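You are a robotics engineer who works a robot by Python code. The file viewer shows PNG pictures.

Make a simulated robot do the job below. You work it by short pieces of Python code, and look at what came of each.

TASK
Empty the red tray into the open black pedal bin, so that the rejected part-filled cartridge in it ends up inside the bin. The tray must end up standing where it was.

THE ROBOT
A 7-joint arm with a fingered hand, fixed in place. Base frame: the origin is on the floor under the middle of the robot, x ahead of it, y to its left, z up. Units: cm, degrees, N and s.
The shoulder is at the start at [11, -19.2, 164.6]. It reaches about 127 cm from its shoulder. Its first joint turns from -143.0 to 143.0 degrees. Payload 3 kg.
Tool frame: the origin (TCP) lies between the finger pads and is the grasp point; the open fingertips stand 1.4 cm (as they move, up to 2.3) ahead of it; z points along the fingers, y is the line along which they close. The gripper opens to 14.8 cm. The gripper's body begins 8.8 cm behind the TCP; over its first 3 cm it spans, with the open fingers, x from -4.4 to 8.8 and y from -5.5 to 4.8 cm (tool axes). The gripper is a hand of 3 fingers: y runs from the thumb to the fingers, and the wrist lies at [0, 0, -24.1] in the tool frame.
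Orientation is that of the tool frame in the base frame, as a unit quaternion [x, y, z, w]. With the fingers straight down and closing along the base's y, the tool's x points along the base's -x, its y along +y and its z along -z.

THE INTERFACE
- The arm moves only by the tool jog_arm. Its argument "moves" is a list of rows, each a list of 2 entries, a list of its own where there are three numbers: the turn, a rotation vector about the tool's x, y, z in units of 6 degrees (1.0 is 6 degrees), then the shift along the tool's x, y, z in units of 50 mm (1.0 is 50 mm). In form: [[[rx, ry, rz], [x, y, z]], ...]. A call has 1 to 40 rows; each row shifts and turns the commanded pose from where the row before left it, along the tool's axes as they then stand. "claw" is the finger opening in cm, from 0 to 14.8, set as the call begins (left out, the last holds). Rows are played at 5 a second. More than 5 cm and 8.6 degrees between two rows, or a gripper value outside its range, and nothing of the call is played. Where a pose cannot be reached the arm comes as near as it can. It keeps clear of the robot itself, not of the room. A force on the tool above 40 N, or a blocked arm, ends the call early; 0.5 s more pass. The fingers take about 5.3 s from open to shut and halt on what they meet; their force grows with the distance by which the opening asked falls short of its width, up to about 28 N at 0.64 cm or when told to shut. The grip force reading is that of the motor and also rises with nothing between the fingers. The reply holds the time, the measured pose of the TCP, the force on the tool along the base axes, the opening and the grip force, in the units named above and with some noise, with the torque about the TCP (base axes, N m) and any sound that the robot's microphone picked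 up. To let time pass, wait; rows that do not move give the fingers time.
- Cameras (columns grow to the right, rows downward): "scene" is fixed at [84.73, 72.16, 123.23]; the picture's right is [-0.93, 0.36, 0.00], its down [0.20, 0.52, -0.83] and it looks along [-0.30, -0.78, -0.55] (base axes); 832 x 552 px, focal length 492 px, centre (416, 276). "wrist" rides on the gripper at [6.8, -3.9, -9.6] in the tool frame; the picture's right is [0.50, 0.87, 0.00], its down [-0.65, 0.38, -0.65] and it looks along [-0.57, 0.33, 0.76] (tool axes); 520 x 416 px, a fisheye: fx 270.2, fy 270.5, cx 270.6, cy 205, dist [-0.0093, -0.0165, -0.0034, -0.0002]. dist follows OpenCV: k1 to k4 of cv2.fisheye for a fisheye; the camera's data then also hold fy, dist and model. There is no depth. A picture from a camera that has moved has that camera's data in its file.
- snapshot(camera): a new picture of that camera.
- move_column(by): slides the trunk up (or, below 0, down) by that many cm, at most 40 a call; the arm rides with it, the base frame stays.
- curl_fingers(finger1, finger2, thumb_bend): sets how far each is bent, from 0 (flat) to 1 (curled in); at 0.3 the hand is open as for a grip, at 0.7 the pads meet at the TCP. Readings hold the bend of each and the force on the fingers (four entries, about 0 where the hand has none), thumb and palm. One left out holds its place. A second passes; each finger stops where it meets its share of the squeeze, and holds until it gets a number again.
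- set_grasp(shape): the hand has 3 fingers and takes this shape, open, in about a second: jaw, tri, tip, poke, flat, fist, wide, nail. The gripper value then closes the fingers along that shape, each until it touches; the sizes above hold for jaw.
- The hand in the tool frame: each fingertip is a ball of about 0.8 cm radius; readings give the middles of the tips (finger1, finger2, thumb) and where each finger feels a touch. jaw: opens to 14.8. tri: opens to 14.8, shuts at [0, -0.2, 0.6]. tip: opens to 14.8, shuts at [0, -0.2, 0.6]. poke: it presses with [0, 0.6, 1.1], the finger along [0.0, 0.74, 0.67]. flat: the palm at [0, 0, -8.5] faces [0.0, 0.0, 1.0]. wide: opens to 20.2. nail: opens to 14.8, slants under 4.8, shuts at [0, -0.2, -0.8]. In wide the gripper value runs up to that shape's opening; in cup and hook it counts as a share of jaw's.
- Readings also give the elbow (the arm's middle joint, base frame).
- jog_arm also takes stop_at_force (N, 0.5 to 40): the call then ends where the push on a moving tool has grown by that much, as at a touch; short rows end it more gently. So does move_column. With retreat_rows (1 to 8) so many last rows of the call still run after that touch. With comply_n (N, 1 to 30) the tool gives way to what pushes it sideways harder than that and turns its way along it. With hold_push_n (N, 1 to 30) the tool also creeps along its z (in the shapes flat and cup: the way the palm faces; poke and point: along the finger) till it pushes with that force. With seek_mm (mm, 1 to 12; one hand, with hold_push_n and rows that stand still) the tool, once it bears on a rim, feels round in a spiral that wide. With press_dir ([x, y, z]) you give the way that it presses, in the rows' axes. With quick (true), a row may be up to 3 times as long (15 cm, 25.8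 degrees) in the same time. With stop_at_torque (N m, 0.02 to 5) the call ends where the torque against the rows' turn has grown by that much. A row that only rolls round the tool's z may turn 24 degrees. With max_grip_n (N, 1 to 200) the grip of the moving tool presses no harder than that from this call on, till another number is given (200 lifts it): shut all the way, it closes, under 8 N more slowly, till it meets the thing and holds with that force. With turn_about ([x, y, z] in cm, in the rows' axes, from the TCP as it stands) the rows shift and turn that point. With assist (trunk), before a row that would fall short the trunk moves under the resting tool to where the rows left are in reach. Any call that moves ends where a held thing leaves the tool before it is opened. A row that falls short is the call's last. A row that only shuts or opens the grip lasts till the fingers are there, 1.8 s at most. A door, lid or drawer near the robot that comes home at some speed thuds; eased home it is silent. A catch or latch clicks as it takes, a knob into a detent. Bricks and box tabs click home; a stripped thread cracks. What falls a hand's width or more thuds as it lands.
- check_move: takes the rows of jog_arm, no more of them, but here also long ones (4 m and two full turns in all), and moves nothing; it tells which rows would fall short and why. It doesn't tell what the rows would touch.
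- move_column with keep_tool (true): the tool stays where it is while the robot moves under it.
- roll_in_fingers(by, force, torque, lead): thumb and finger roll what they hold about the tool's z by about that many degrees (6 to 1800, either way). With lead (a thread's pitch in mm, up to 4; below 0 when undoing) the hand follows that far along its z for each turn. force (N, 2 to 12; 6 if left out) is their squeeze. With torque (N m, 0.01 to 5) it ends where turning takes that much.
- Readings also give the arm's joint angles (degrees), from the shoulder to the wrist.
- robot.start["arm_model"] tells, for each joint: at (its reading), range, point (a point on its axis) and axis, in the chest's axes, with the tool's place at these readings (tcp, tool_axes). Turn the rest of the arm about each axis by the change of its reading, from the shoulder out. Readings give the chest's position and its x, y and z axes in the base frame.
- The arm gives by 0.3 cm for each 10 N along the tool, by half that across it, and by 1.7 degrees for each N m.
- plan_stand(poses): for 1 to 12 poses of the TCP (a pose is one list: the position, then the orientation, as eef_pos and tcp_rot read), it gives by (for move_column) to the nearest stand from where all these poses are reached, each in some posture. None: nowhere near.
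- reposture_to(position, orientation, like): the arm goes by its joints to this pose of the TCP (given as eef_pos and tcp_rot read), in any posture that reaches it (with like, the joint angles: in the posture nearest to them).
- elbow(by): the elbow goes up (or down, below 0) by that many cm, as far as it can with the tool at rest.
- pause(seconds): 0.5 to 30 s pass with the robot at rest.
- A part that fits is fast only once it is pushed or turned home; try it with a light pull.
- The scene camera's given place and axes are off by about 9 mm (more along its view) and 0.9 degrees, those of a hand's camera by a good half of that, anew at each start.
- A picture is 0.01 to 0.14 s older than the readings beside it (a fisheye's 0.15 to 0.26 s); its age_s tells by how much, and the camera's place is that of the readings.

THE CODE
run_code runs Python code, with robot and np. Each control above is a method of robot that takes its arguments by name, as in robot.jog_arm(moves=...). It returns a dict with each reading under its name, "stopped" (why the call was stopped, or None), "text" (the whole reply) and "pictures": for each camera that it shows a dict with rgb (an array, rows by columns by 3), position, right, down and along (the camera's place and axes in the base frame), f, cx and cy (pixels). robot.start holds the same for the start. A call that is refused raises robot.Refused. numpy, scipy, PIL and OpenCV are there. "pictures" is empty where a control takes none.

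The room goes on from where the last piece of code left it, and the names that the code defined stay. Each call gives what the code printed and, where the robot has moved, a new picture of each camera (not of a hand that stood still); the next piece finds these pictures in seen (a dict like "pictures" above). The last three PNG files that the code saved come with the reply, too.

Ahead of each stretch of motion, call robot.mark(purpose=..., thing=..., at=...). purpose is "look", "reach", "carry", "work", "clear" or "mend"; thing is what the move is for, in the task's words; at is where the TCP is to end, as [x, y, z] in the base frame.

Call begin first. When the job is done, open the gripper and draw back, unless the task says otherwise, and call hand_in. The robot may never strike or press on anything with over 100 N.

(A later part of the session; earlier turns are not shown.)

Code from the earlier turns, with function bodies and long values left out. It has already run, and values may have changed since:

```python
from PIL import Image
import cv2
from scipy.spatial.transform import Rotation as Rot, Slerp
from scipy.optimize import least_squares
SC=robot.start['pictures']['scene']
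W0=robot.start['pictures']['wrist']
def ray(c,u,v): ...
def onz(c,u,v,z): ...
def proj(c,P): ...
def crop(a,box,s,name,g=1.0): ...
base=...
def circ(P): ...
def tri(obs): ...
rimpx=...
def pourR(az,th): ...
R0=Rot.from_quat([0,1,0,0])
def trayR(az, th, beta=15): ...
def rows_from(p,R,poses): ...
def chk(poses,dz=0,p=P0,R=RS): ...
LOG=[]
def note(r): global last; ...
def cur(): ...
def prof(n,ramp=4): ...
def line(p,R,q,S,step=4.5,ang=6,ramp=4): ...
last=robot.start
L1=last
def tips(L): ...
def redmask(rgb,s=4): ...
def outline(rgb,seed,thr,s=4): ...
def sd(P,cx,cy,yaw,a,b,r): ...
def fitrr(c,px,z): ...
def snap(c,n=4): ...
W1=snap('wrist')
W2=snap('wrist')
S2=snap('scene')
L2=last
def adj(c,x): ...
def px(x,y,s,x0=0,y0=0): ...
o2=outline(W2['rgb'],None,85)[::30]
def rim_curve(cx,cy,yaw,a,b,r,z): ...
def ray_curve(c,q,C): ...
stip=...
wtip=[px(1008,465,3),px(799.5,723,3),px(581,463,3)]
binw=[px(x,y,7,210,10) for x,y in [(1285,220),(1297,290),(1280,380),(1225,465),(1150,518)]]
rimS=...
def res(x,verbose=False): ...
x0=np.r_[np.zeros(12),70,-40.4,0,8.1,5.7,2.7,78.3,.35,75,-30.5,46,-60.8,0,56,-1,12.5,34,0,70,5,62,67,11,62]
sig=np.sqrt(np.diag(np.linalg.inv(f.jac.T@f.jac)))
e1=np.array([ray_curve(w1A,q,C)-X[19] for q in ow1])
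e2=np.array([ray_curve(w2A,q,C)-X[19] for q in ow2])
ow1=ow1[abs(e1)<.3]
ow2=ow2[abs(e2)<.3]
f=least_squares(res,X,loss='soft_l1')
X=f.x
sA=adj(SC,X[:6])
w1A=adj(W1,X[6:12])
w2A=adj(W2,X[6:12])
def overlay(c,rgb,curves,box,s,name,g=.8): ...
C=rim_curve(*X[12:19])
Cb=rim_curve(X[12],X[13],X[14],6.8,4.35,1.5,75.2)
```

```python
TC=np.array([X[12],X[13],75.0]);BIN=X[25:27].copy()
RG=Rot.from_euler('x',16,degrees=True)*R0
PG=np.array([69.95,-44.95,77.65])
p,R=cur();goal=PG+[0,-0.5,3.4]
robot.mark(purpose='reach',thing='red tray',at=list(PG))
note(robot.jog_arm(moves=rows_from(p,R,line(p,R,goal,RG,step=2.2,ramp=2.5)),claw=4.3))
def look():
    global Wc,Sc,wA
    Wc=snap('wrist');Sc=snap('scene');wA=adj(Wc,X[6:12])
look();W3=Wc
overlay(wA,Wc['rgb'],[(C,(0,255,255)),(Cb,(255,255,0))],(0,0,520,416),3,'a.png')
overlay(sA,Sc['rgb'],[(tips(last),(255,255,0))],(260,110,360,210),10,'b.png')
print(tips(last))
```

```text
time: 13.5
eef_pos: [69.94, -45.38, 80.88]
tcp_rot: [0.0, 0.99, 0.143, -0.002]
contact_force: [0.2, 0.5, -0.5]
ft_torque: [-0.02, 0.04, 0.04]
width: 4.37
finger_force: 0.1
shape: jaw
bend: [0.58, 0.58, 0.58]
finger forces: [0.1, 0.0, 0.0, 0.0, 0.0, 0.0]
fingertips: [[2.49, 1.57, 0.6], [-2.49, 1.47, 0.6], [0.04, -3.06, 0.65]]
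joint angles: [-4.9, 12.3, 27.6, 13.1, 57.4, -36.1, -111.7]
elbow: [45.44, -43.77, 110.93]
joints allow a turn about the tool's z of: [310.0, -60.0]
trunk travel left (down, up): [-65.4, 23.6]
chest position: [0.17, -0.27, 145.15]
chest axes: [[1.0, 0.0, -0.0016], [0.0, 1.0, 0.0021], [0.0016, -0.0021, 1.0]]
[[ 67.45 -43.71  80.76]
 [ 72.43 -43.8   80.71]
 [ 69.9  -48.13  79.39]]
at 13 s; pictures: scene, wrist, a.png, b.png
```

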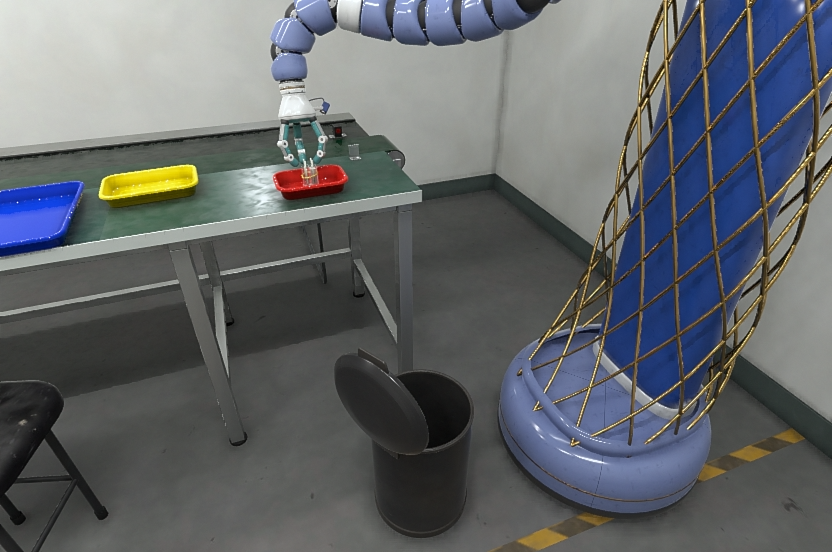

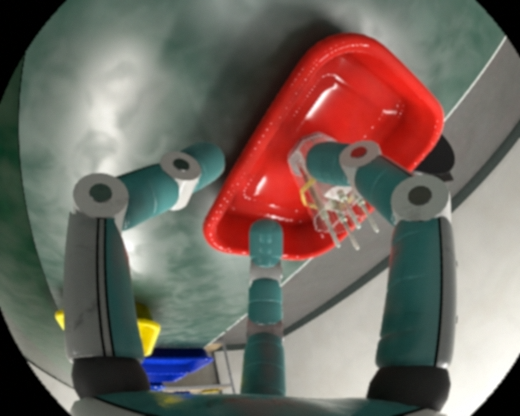

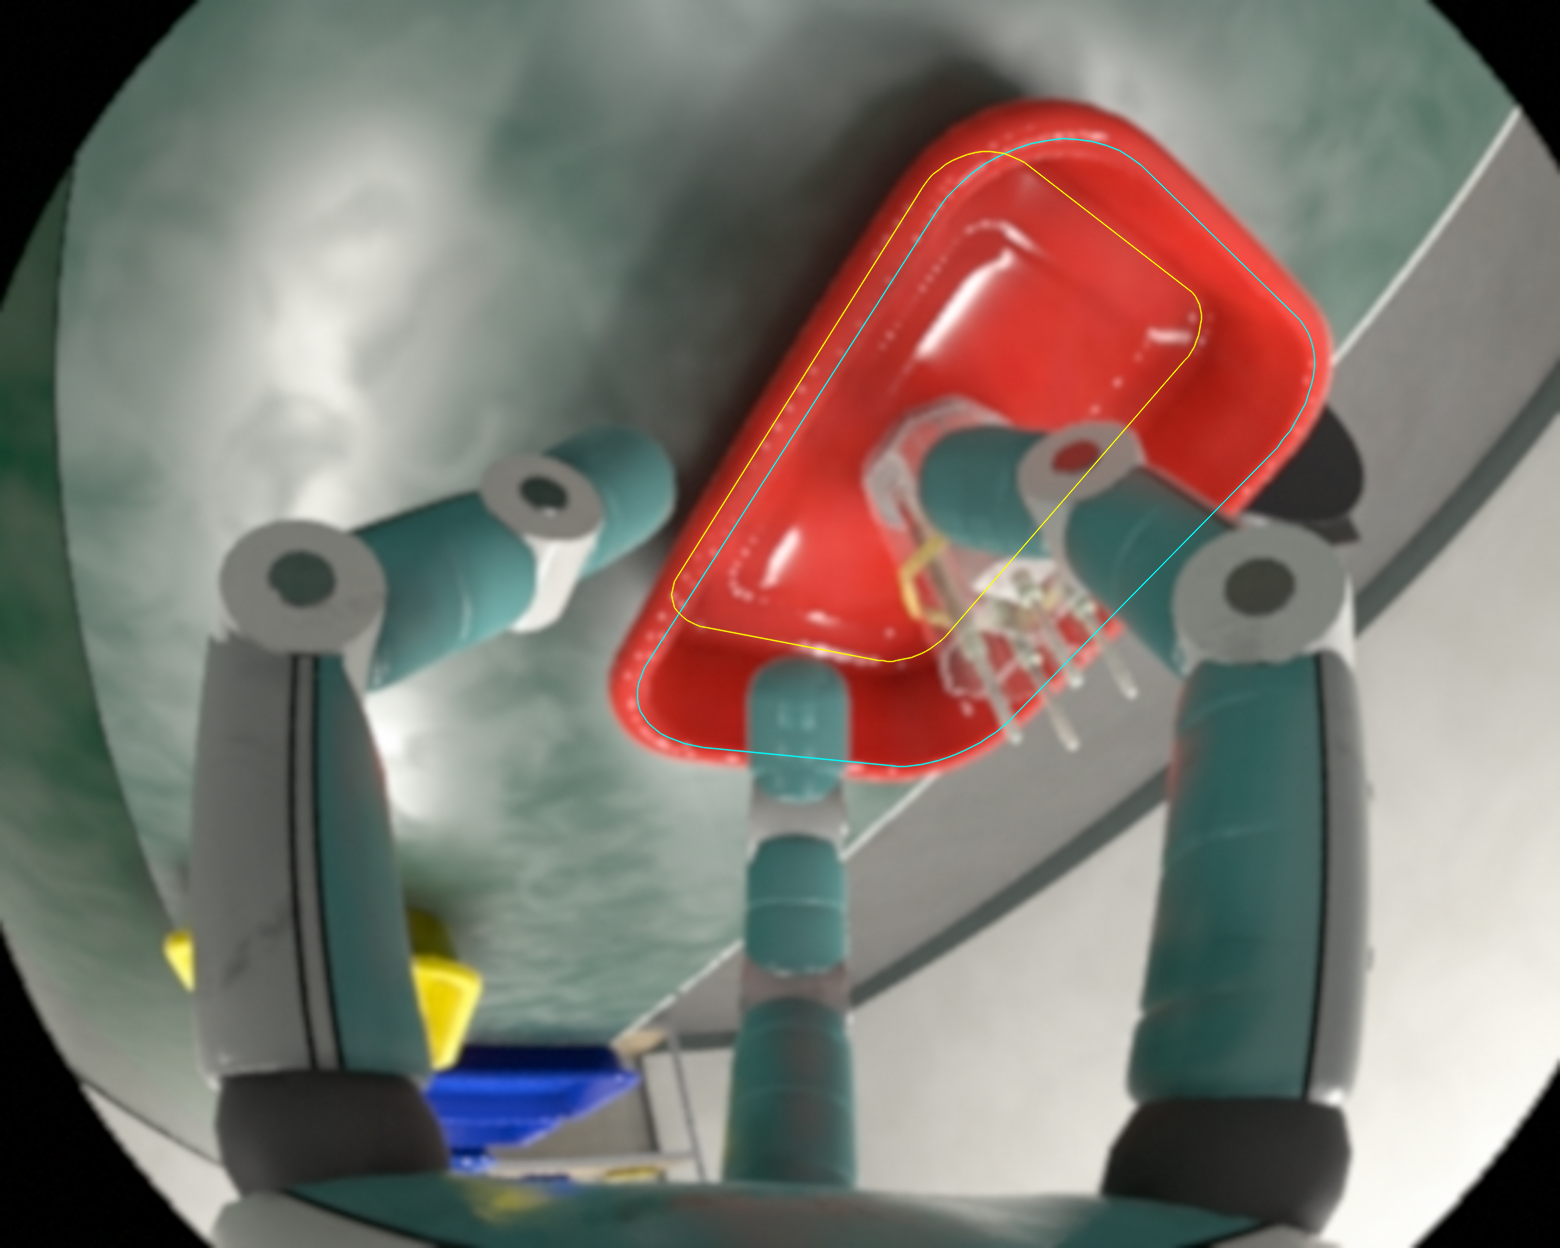

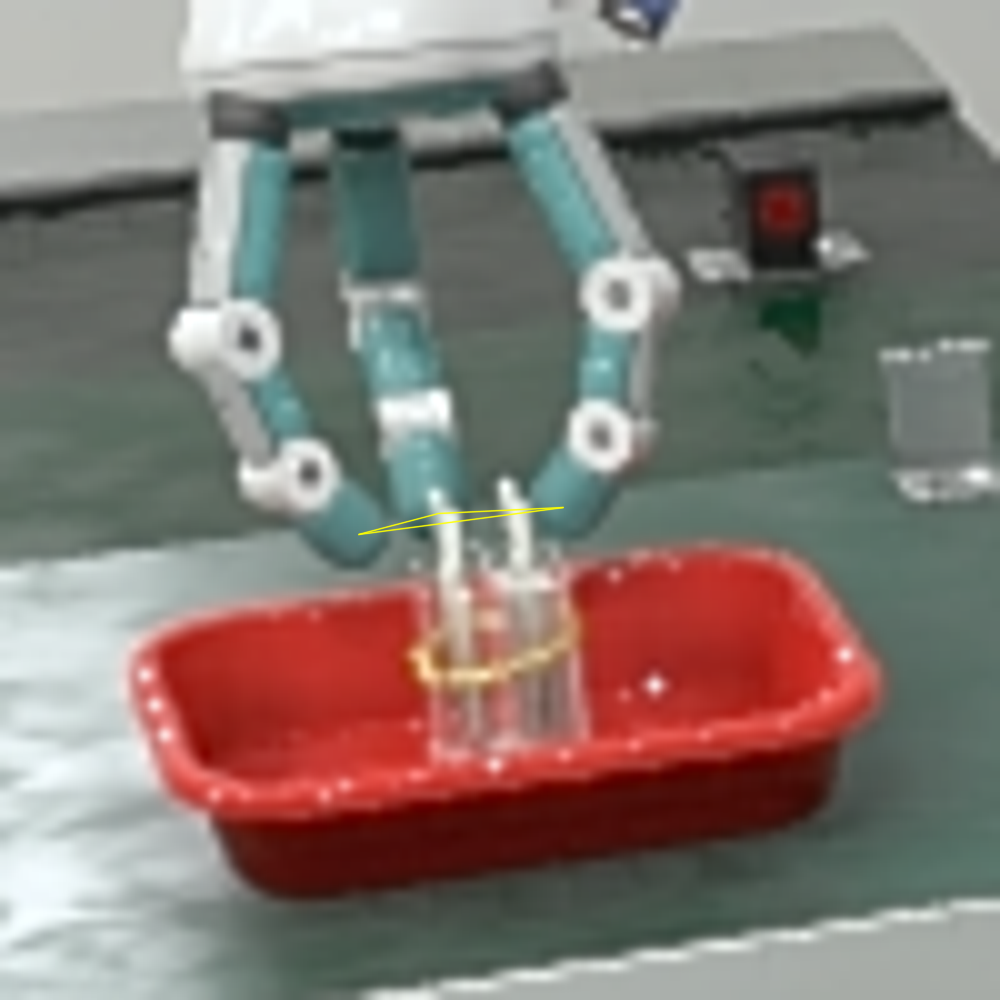

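```python
p,R=cur()
note(robot.jog_arm(moves=rows_from(p,R,line(p,R,PG+[0,0,0.05],RG,step=0.6,ramp=1.5)),stop_at_force=5))
Z=[[0,0,0],[0,0,0]]
if not last['stopped']:
    note(robot.jog_arm(moves=[Z,Z,Z],claw=0))
look();W4=Wc;LG=last
overlay(wA,Wc['rgb'],[(C,(0,255,255)),(Cb,(255,255,0))],(0,0,520,416),3,'a.png')
overlay(sA,Sc['rgb'],[(C,(0,255,255)),(Cb,(255,255,0))],(260,110,360,210),10,'b.png')
print(tips(last))
```

```text
time: 15.5
eef_pos: [70.15, -44.89, 77.81]
tcp_rot: [0.001, 0.991, 0.137, 0.001]
contact_force: [0.7, -0.4, -0.3]
ft_torque: [0.02, 0.01, 0.02]
width: 4.42
finger_force: 0.0
shape: jaw
bend: [0.58, 0.58, 0.58]
finger forces: [0.0, 0.0, 0.0, 0.1, 0.1, 0.0]
fingertips: [[2.49, 1.57, 0.6], [-2.49, 1.47, 0.6], [0.04, -3.06, 0.65]]
joint angles: [-5.3, 12.1, 26.3, 12.4, 54.9, -34.7, -113.1]
elbow: [45.78, -42.8, 109.71]
joints allow a turn about the tool's z of: [310.0, -60.0]
trunk travel left (down, up): [-65.4, 23.6]
chest position: [0.17, -0.27, 145.15]
chest axes: [[1.0, 0.0, -0.0016], [0.0, 1.0, 0.0021], [0.0016, -0.0021, 1.0]]
time: 18.1
eef_pos: [70.14, -44.92, 77.76]
tcp_rot: [0.001, 0.991, 0.137, 0.001]
contact_force: [-0.3, -0.1, 0.0]
mean force: [0.01, -0.01, 0.14]
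ft_torque: [-0.02, -0.03, -0.05]
width: 0.47
finger_force: 27.5
shape: jaw
bend: [0.71, 0.71, 0.68]
finger forces: [0.0, 0.0, 0.0, 0.0, 26.6, 0.0]
fingertips: [[0.45, 0.37, 0.46], [-0.37, 0.3, 0.5], [-0.01, -1.06, 0.43]]
touch: [-, -, [-0.04, -0.55, 0.45]]
joint angles: [-5.3, 12.1, 26.3, 12.4, 54.9, -34.7, -113.1]
elbow: [45.5, -42.87, 109.33]
joints allow a turn about the tool's z of: [310.0, -60.0]
trunk travel left (down, up): [-65.4, 23.6]
chest position: [0.18, -0.27, 145.15]
chest axes: [[1.0, 0.0, -0.0016], [0.0, 1.0, 0.0021], [0.0016, -0.0021, 1.0]]
[[ 69.69 -44.44  77.42]
 [ 70.51 -44.5   77.36]
 [ 70.15 -45.82  77.06]]
at 18 s; pictures: scene, wrist, a.png, b.png
```

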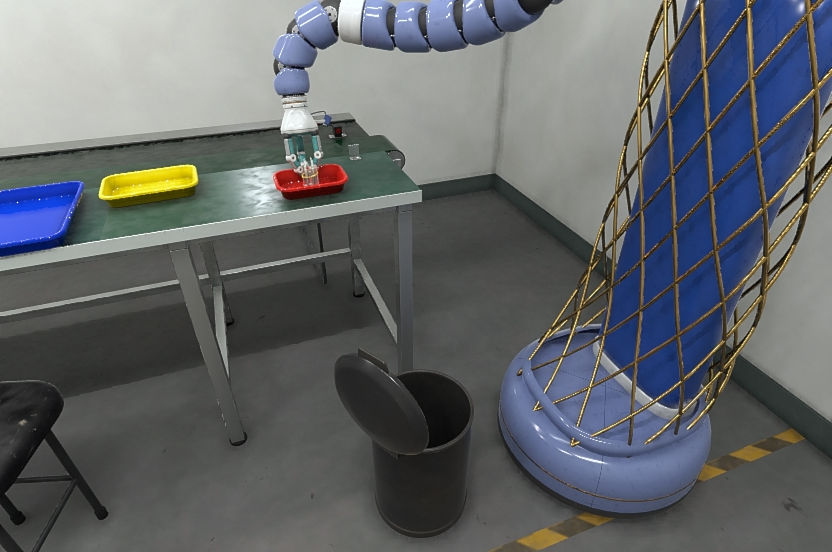

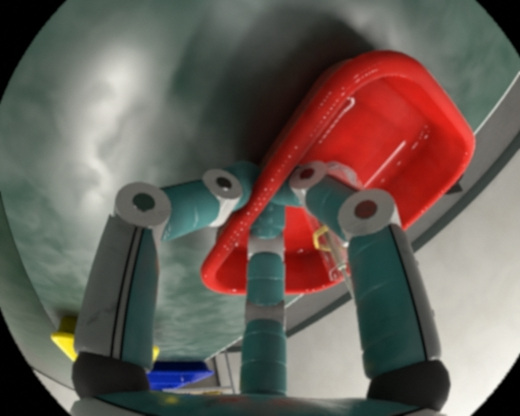

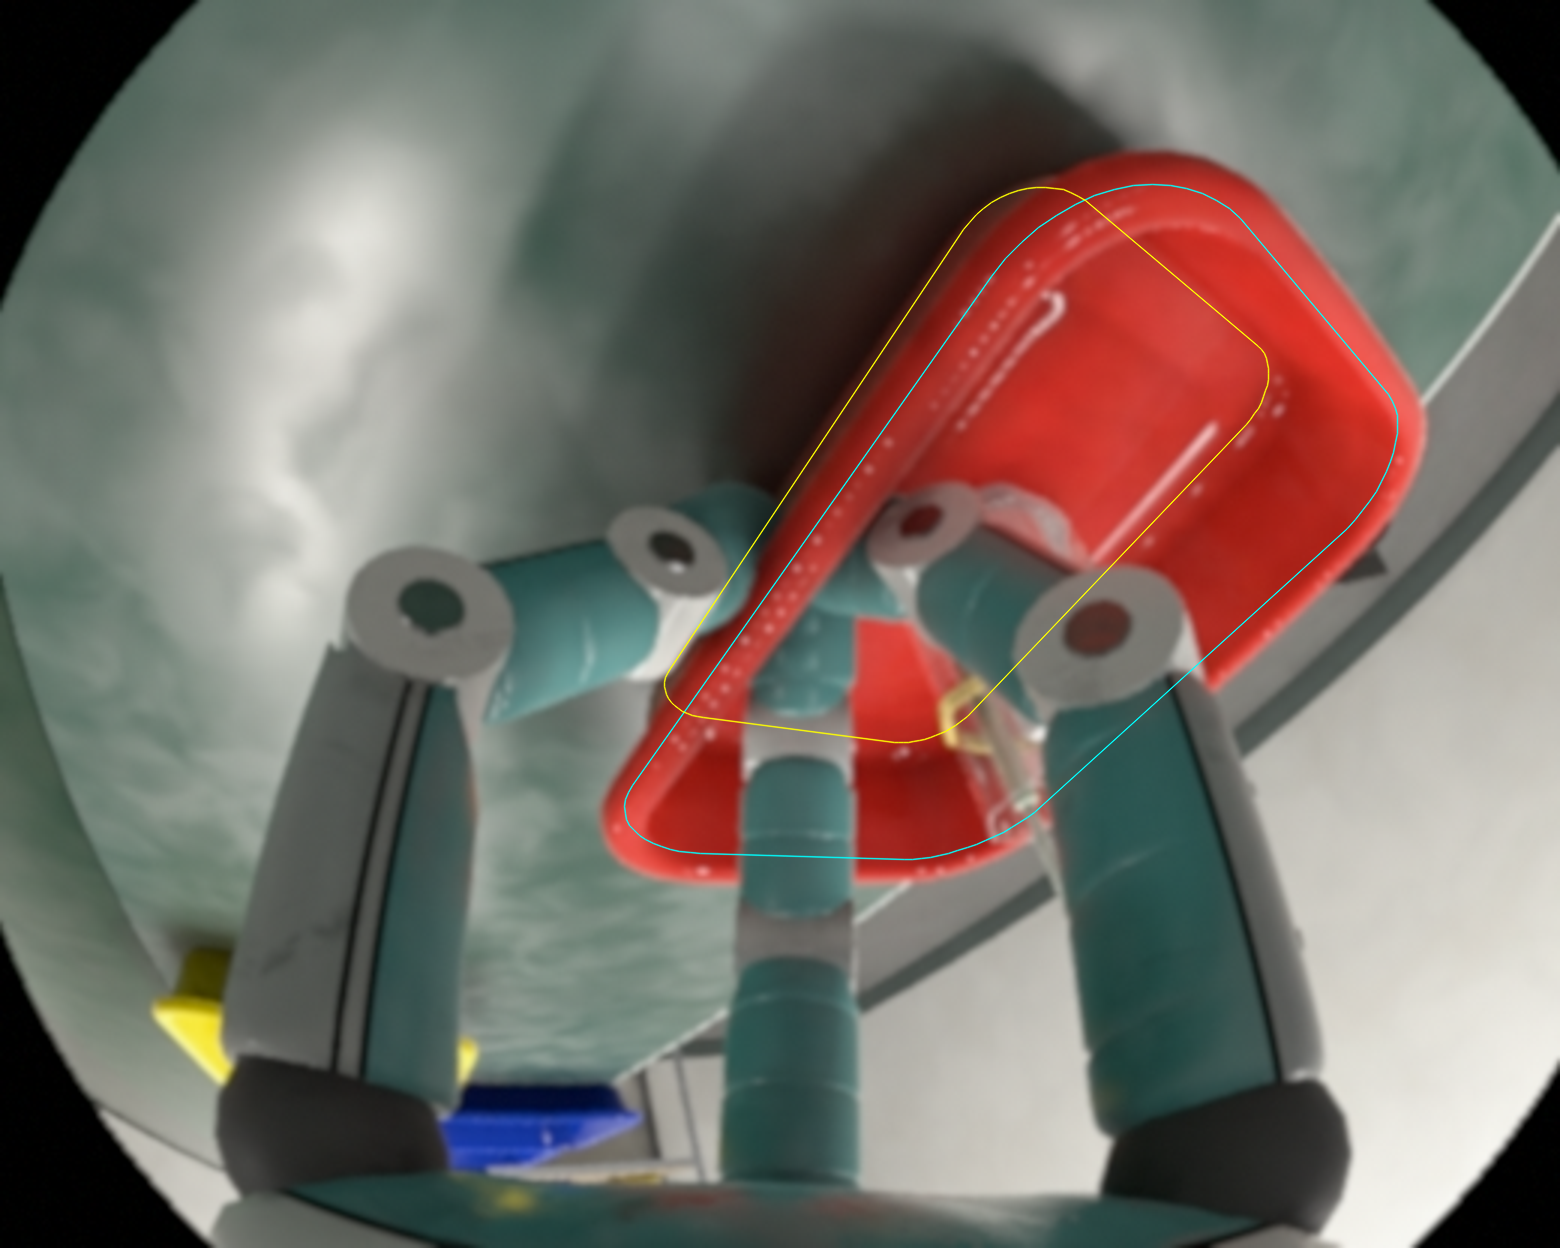

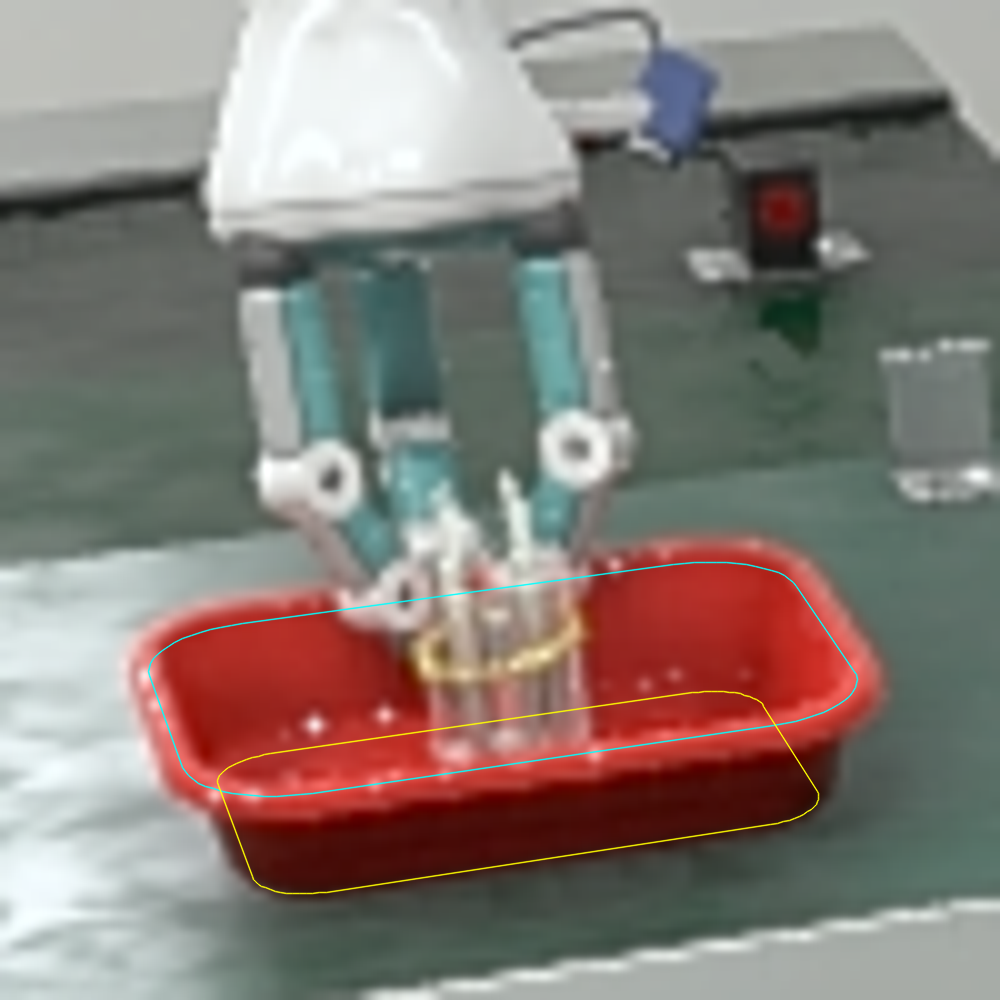

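```python
PGm,RGm=cur()
robot.mark(purpose='carry',thing='red tray',at=[58,-5,55])
p,R=cur()
note(robot.jog_arm(moves=rows_from(p,R,line(p,R,p+[0,0,3],R,step=0.7,ramp=2))+[Z,Z]))
look();W5=Wc
def held(P,L=None):
    L=L or last;p,R=np.array(L['eef_pos']),Rot.from_quat(L['tcp_rot'])
    return p+(R*RGm.inv()).apply(P-PGm)
overlay(wA,Wc['rgb'],[(held(C),(0,255,255)),(held(Cb),(255,255,0))],(0,0,520,416),3,'a.png')
overlay(sA,Sc['rgb'],[(held(C),(0,255,255)),(held(Cb),(255,255,0))],(260,110,360,210),10,'b.png')
```

```text
time: 19.8
eef_pos: [70.07, -45.04, 80.85]
tcp_rot: [0.001, 0.991, 0.136, 0.0]
contact_force: [0.6, 0.5, -0.4]
mean force: [-0.37, 0.01, -1.15]
ft_torque: [-0.04, -0.01, -0.03]
width: 0.46
finger_force: 28.7
shape: jaw
bend: [0.71, 0.71, 0.68]
finger forces: [0.1, 0.0, 0.0, 0.1, 27.0, 0.1]
fingertips: [[0.47, 0.37, 0.5], [-0.37, 0.3, 0.5], [-0.02, -0.86, 0.39]]
touch: [-, -, [-0.01, -0.5, 0.47]]
joint angles: [-5.9, 11.9, 28.0, 13.3, 58.3, -35.7, -110.8]
elbow: [44.97, -43.47, 111.17]
joints allow a turn about the tool's z of: [290.0, -60.0]
trunk travel left (down, up): [-65.4, 23.6]
chest position: [0.34, -0.39, 145.21]
chest axes: [[1.0, 0.0, -0.0017], [0.0, 1.0, 0.0021], [0.0017, -0.0021, 1.0]]
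at 20 s; pictures: scene, wrist, a.png, b.png
```

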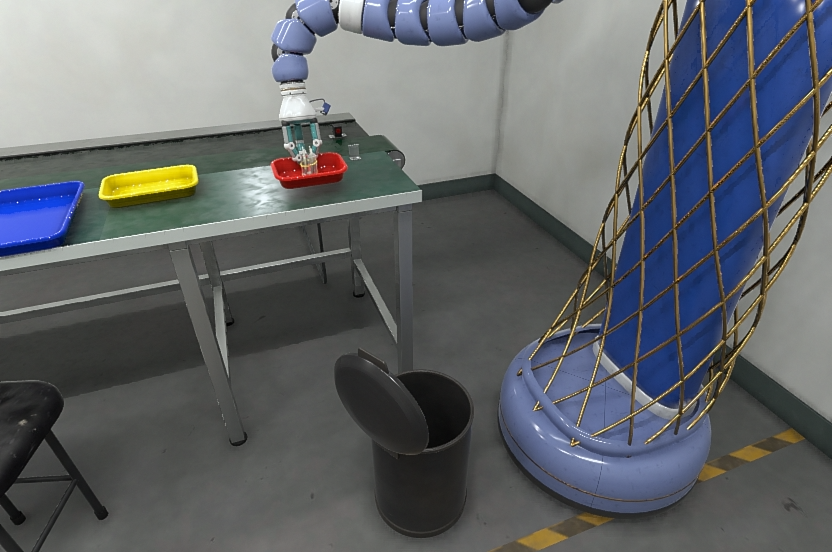

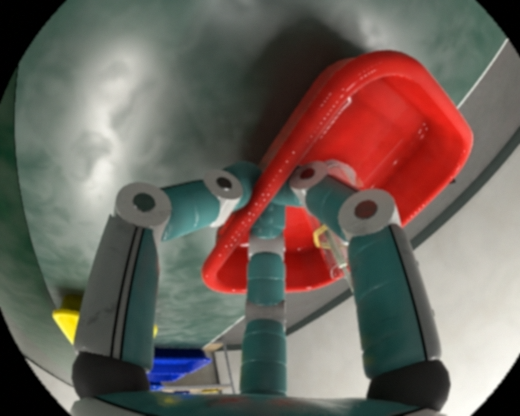

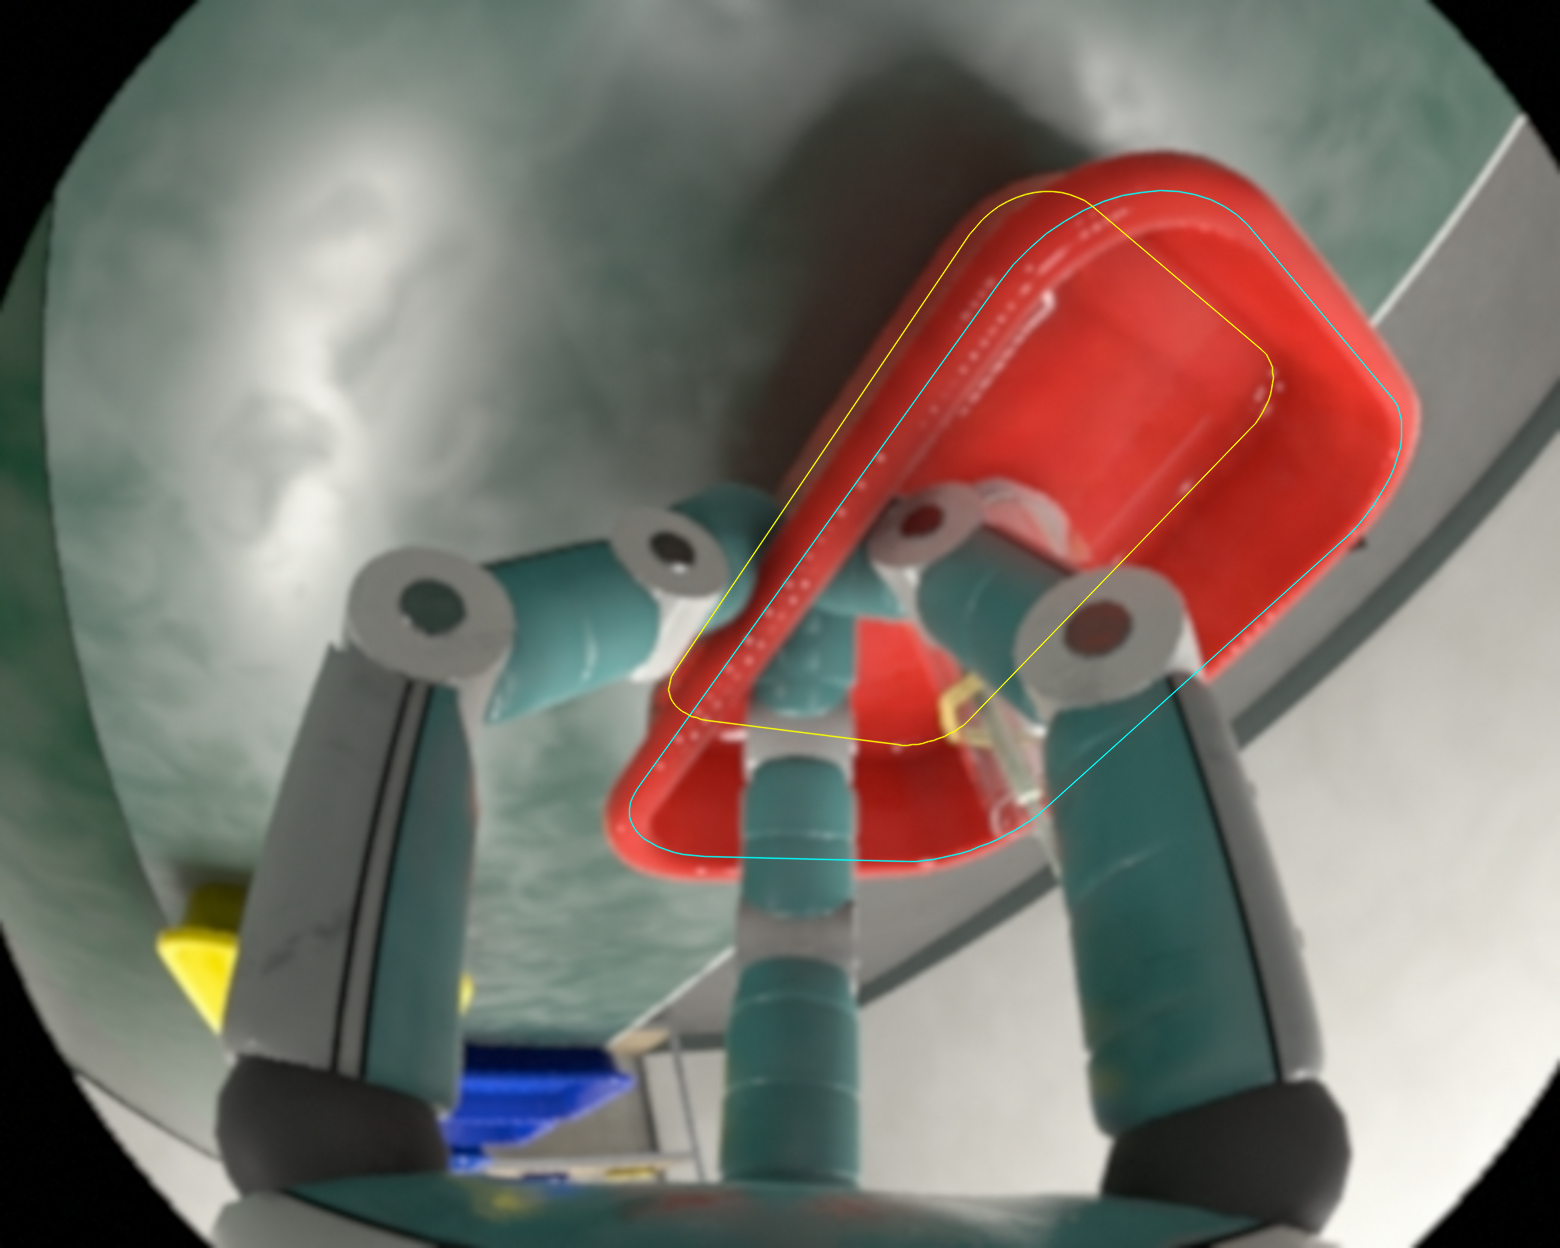

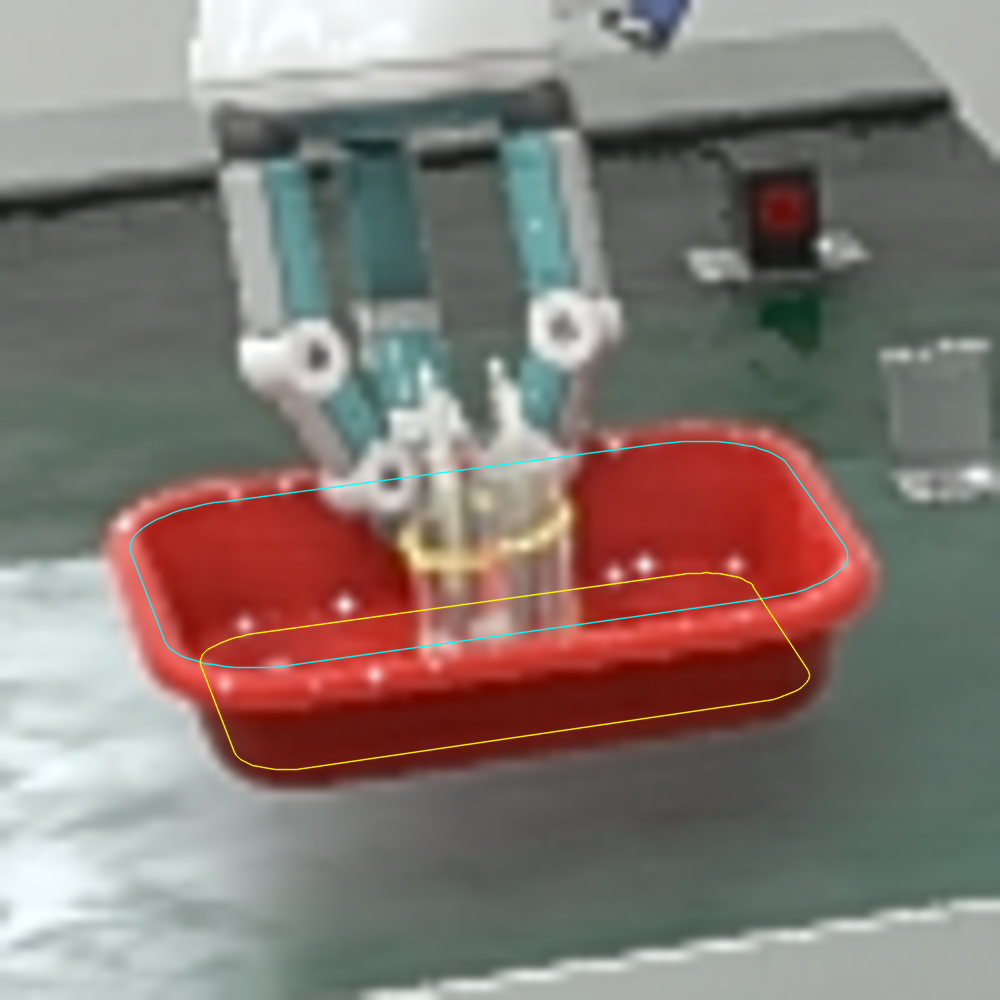

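```python
from scipy.interpolate import PchipInterpolator as PI
AM=robot.start['arm_model'];at=np.array(AM['at']);pts=np.array(AM['point']);axs=np.array(AM['axis']);rng=np.array(AM['range'])
def fk(q,chest):
    R=Rot.identity();t=np.zeros(3);out=[]
    for i in range(7):
        out.append(R.apply(pts[i])+t)
        S=Rot.from_rotvec(axs[i]*np.radians(q[i]-at[i]));t=t+R.apply(pts[i]-S.apply(pts[i]));R=R*S
    out.append(R.apply(AM['tcp'])+t)
    return np.array(out)+chest,R*Rot.from_matrix(np.array(AM['tool_axes']).T)
P,Rr=fk(last['joint angles'],last['chest position']);print(P,last['eef_pos'],last['elbow'])
def ik(q0,p,R,chest,w=0.15):
    mid=rng.mean(1);sc=np.linalg.norm(axs,axis=1)
    def f(q):
        P,S=fk(q,chest);return np.r_[(P[-1]-p)*10,np.degrees((S*R.inv()).as_rotvec())*5,(q-q0)*sc*.05,w*(q-mid)/(rng[:,1]-mid)*5]
    return least_squares(f,np.clip(q0,rng[:,0]+.01,rng[:,1]-.01),bounds=rng.T).x
def d_table(P):
    lo=np.array([44.9,-100,70.5]);hi=np.array([200,-29.8,75]);d=np.linalg.norm(np.maximum(np.maximum(lo-P,P-hi),0),axis=1)
    lo=np.array([46,-38,0]);hi=np.array([52,-31,75]);return np.minimum(d,np.linalg.norm(np.maximum(np.maximum(lo-P,P-hi),0),axis=1))
nl=np.array([np.cos(np.radians(31.5)),np.sin(np.radians(31.5)),0]);tl=np.array([-nl[1],nl[0],0]);B3=np.r_[BIN,0]
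LID=np.array([B3+nl*(12.8+2*(z-34)/28)+tl*s+[0,0,z] for z in np.arange(34,62.5,1) for s in np.arange(-13,13.1,1) if np.hypot(s,z-47.5)<13.2 or abs(s)<3.5])
RIM=np.array([B3+[12.3*np.cos(a),12.3*np.sin(a),34] for a in np.linspace(0,2*np.pi,80)])
def dmin(A,B): return np.linalg.norm(A[:,None]-B[None],axis=2).min()
def trayP(p,R): return p+(R*RGm.inv()).apply(np.r_[C,Cb]-PGm)
lip=np.array([-8.2,6.6,0.85]);AZ=3;BE=10
fw=np.array([np.cos(np.radians(AZ)),np.sin(np.radians(AZ)),0]);lf=np.array([-fw[1],fw[0],0])
hF=PI([0,45,70,90,130],[-8,-3.2,1.2,3.8,4.2]);zF=PI([0,45,70,90,130],[59,52.5,47,44.5,45])
def pour(th):
    T=trayR(AZ,th,BE);return B3+fw*hF(th)-lf*1.0+[0,0,float(zF(th))]-T.apply(lip),T*RGm
DZ=27
pT,RT=pour(0);pT=pT+[0,0,DZ];print('over bin',pT)
p,R=cur();q=np.array(last['joint angles']);ch=np.array(last['chest position'])
for a,b in line(p,R,pT,RT): q=ik(q,a,b,ch)
for th in range(0,125,10):
    a,b=pour(th);q=ik(q,a,b,ch-[0,0,DZ]);P,S=fk(q,ch-[0,0,DZ])
    A=np.concatenate([np.linspace(P[i],P[i+1],10) for i in range(7)]);hand=a+b.apply([[0,0,-z] for z in range(10,28,2)]);cam=a+b.apply([[7.5,-4.2,-11]])
    print(th,a,np.round(q),'err %.1f'%np.linalg.norm(P[-1]-a),'elbow',np.round(P[3]),'arm-table %.1f tray-lid %.1f tray-rim %.1f hand-rim %.1f cam-rim %.1f'%(d_table(A).min()-6,dmin(trayP(a,b),LID)-.5,dmin(trayP(a,b),RIM),dmin(hand,RIM)-5.5,dmin(cam,RIM)-2))
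print(chk([(pT,RT)]+[(pour(t)[0]+[0,0,DZ],pour(t)[1]) for t in range(10,125,10)],0,p,R)['text'])
```

```text
[[ 11.05 -19.6  153.74]
 [ 19.53 -18.72 132.15]
 [ 28.07 -14.63 119.79]
 [ 44.72 -38.97 108.37]
 [ 51.81 -42.21 109.93]
 [ 70.18 -47.38 102.53]
 [ 70.21 -45.76  96.75]
 [ 70.3  -40.89  79.35]] [70.07, -45.04, 80.85] [44.97, -43.47, 111.17]
over bin [58.43 -6.22 85.15]
0 [58.43 -6.22 58.15] [-28.   6.  35.  26.  90. -34. -56.] err 0.0 elbow [ 42. -33.  82.] arm-table 1.9 tray-lid 5.9 tray-rim 22.0 hand-rim 28.4 cam-rim 31.7
10 [59.19 -6.18 58.67] [-25.   5.  36.  29.  86. -32. -51.] err 0.0 elbow [ 41. -35.  83.] arm-table 2.8 tray-lid 5.5 tray-rim 21.5 hand-rim 28.9 cam-rim 31.0
20 [59.88 -6.15 58.93] [-23.   5.  36.  32.  78. -30. -45.] err 0.0 elbow [ 39. -36.  82.] arm-table 3.2 tray-lid 5.3 tray-rim 20.9 hand-rim 28.8 cam-rim 29.9
30 [60.48 -6.12 58.93] [-22.   3.  35.  34.  67. -28. -40.] err 0.0 elbow [ 37. -37.  81.] arm-table 2.8 tray-lid 4.8 tray-rim 20.2 hand-rim 28.2 cam-rim 28.2
40 [60.95 -6.09 58.65] [-22.   1.  33.  36.  50. -27. -38.] err 0.0 elbow [ 34. -38.  78.] arm-table 2.2 tray-lid 4.6 tray-rim 19.3 hand-rim 27.0 cam-rim 26.1
50 [61.36 -6.07 58.  ] [-25.  -2.  29.  36.  30. -25. -41.] err 0.0 elbow [ 30. -37.  73.] arm-table 4.1 tray-lid 4.5 tray-rim 18.1 hand-rim 25.2 cam-rim 23.6
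60 [62.   -6.04 56.64] [-29.  -4.  23.  35.  10. -22. -47.] err 0.0 elbow [ 25. -34.  68.] arm-table 7.2 tray-lid 4.2 tray-rim 16.2 hand-rim 22.5 cam-rim 20.3
70 [62.36 -6.02 55.37] [-31.  -5.  16.  33.  -6. -18. -53.] err 0.0 elbow [ 20. -31.  64.] arm-table 10.5 tray-lid 4.3 tray-rim 14.6 hand-rim 19.7 cam-rim 17.0
80 [62.47 -6.01 54.29] [-29.  -5.  10.  31. -18. -12. -60.] err 0.0 elbow [ 16. -25.  61.] arm-table 12.3 tray-lid 4.7 tray-rim 13.1 hand-rim 17.1 cam-rim 14.1
90 [61.86 -6.04 53.72] [-23.  -5.   4.  29. -23.  -5. -68.] err 0.0 elbow [ 13. -20.  59.] arm-table 12.6 tray-lid 5.8 tray-rim 12.5 hand-rim 14.8 cam-rim 11.8
100 [60.42 -6.12 53.74] [-17.  -5.   1.  27. -24.   1. -77.] err 0.0 elbow [ 12. -17.  59.] arm-table 13.0 tray-lid 6.2 tray-rim 12.6 hand-rim 12.6 cam-rim 10.3
110 [58.96 -6.2  53.52] [-12.  -4.  -1.  25. -22.   7. -84.] err 0.0 elbow [ 13. -15.  59.] arm-table 13.2 tray-lid 6.5 tray-rim 12.6 hand-rim 10.0 cam-rim 8.8
120 [57.51 -6.27 53.12] [ -9.  -3.  -1.  22. -18.  13. -91.] err 0.0 elbow [ 15. -14.  59.] arm-table 13.2 tray-lid 6.9 tray-rim 12.8 hand-rim 7.3 cam-rim 7.4
would fall short: row 11 (row 11: the arm would meet the robot's body; short by 1.0 cm and 7.0 degrees; another posture of the arm reaches the last pose; with assist the robot looks for a place from which the rows are in reach)
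fingertips at the last pose, as now bent (base frame): [[58.2, -5.8, 79.8], [57.8, -5.7, 80.6], [58.1, -6.9, 80.5]]
at 20 s; pictures: scene, wrist
```

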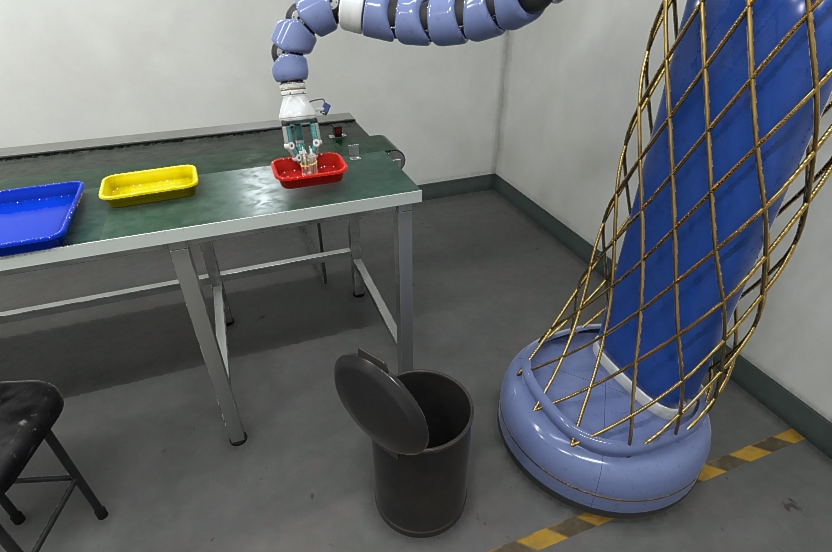

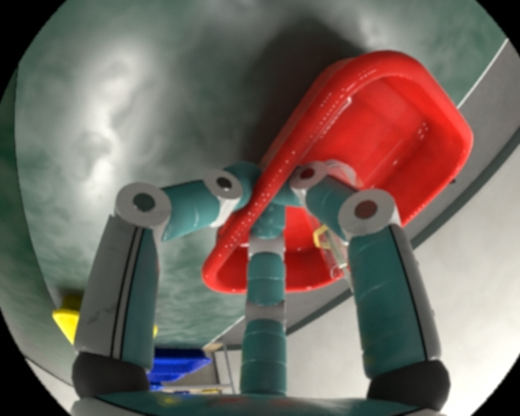

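```python
ns=np.round(np.linalg.norm(axs,axis=1)).astype(int);ua=axs/np.linalg.norm(axs,axis=1)[:,None]
def rv(i,k): return Rot.from_rotvec(ua[i]*np.radians(at[i]*k))
uin={5:ua[4]};uin[3]=rv(3,-4).apply(ua[4]);uin[2]=rv(2,-2).apply(uin[3]);uin[1]=rv(1,-3).apply(uin[2]);print(uin)
def anchors(ls):
    A=[]
    for i in range(7):
        if ns[i]==1:A.append((i,pts[i]));continue
        l=ls[{1:0,2:1,3:2,5:3}[i]];P=[np.zeros(3)]
        for k in range(1,ns[i]):P.append(P[-1]+l*rv(i,k).apply(uin[i]))
        P=np.array(P);P+=pts[i]-P.mean(0);A+=[(i,x) for x in P]
    return A
def rodr(u,a):
    K=np.array([[0,-u[2],u[1]],[u[2],0,-u[0]],[-u[1],u[0],0]]);return np.eye(3)+np.sin(a)*K+(1-np.cos(a))*K@K
def fk(q,chest,A=None):
    A=A or ANC;R=np.eye(3);t=np.zeros(3);out=[]
    for i,x in A:
        out.append(R@x+t);S=rodr(ua[i],np.radians(q[i]-at[i]));t=t+R@(x-S@x);R=R@S
    out.append(R@np.array(AM['tcp'])+t)
    return np.array(out)+chest,Rot.from_matrix(R@np.array(AM['tool_axes']).T)
g=least_squares(lambda ls:np.r_[np.concatenate([fk(L['joint angles'],L['chest position'],anchors(ls))[0][-1]-L['eef_pos'] for L in LOG]),(ls-7)*.02],[7.,7,7,6]);print(g.x,g.fun)
ANC=anchors(g.x);print(fk(last['joint angles'],last['chest position'])[0],last['elbow'])
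```

```text
{5: array([0.62, 0.78, 0.1 ]), 3: array([ 0.5 ,  0.82, -0.28]), 2: array([ 0.9 ,  0.14, -0.41]), 1: array([ 0., -0., -1.])}
[ -99.84   16.48    5.22 -123.61] [ 1.34  1.12  0.16  1.28  1.04  0.27  1.28  1.26  0.44  1.57  1.85  0.43  1.59  1.88  0.48  1.45  1.18  0.37 -2.14  0.19 -0.04 -2.61]
[[ 11.05 -19.6  153.74]
 [ 67.39 -13.8   46.52]
 [ 46.78 -15.91 144.19]
 [  6.58 -20.04 235.49]
 [ 22.17 -18.57 131.66]
 [ 31.43 -25.39 119.86]
 [ 42.18 -35.78 112.37]
 [ 45.24 -39.69 110.77]
 [ 49.04 -43.19 110.02]
 [ 53.38 -46.08 110.16]
 [ 53.81 -45.3  111.13]
 [173.32 -73.76  44.75]
 [ 63.59 -44.15  93.34]
 [ -4.38 -46.41 196.55]
 [ 71.43 -48.73  98.62]
 [ 71.52 -43.86  81.22]] [44.97, -43.47, 111.17]
at 20 s; pictures: none, as the robot has not moved
```

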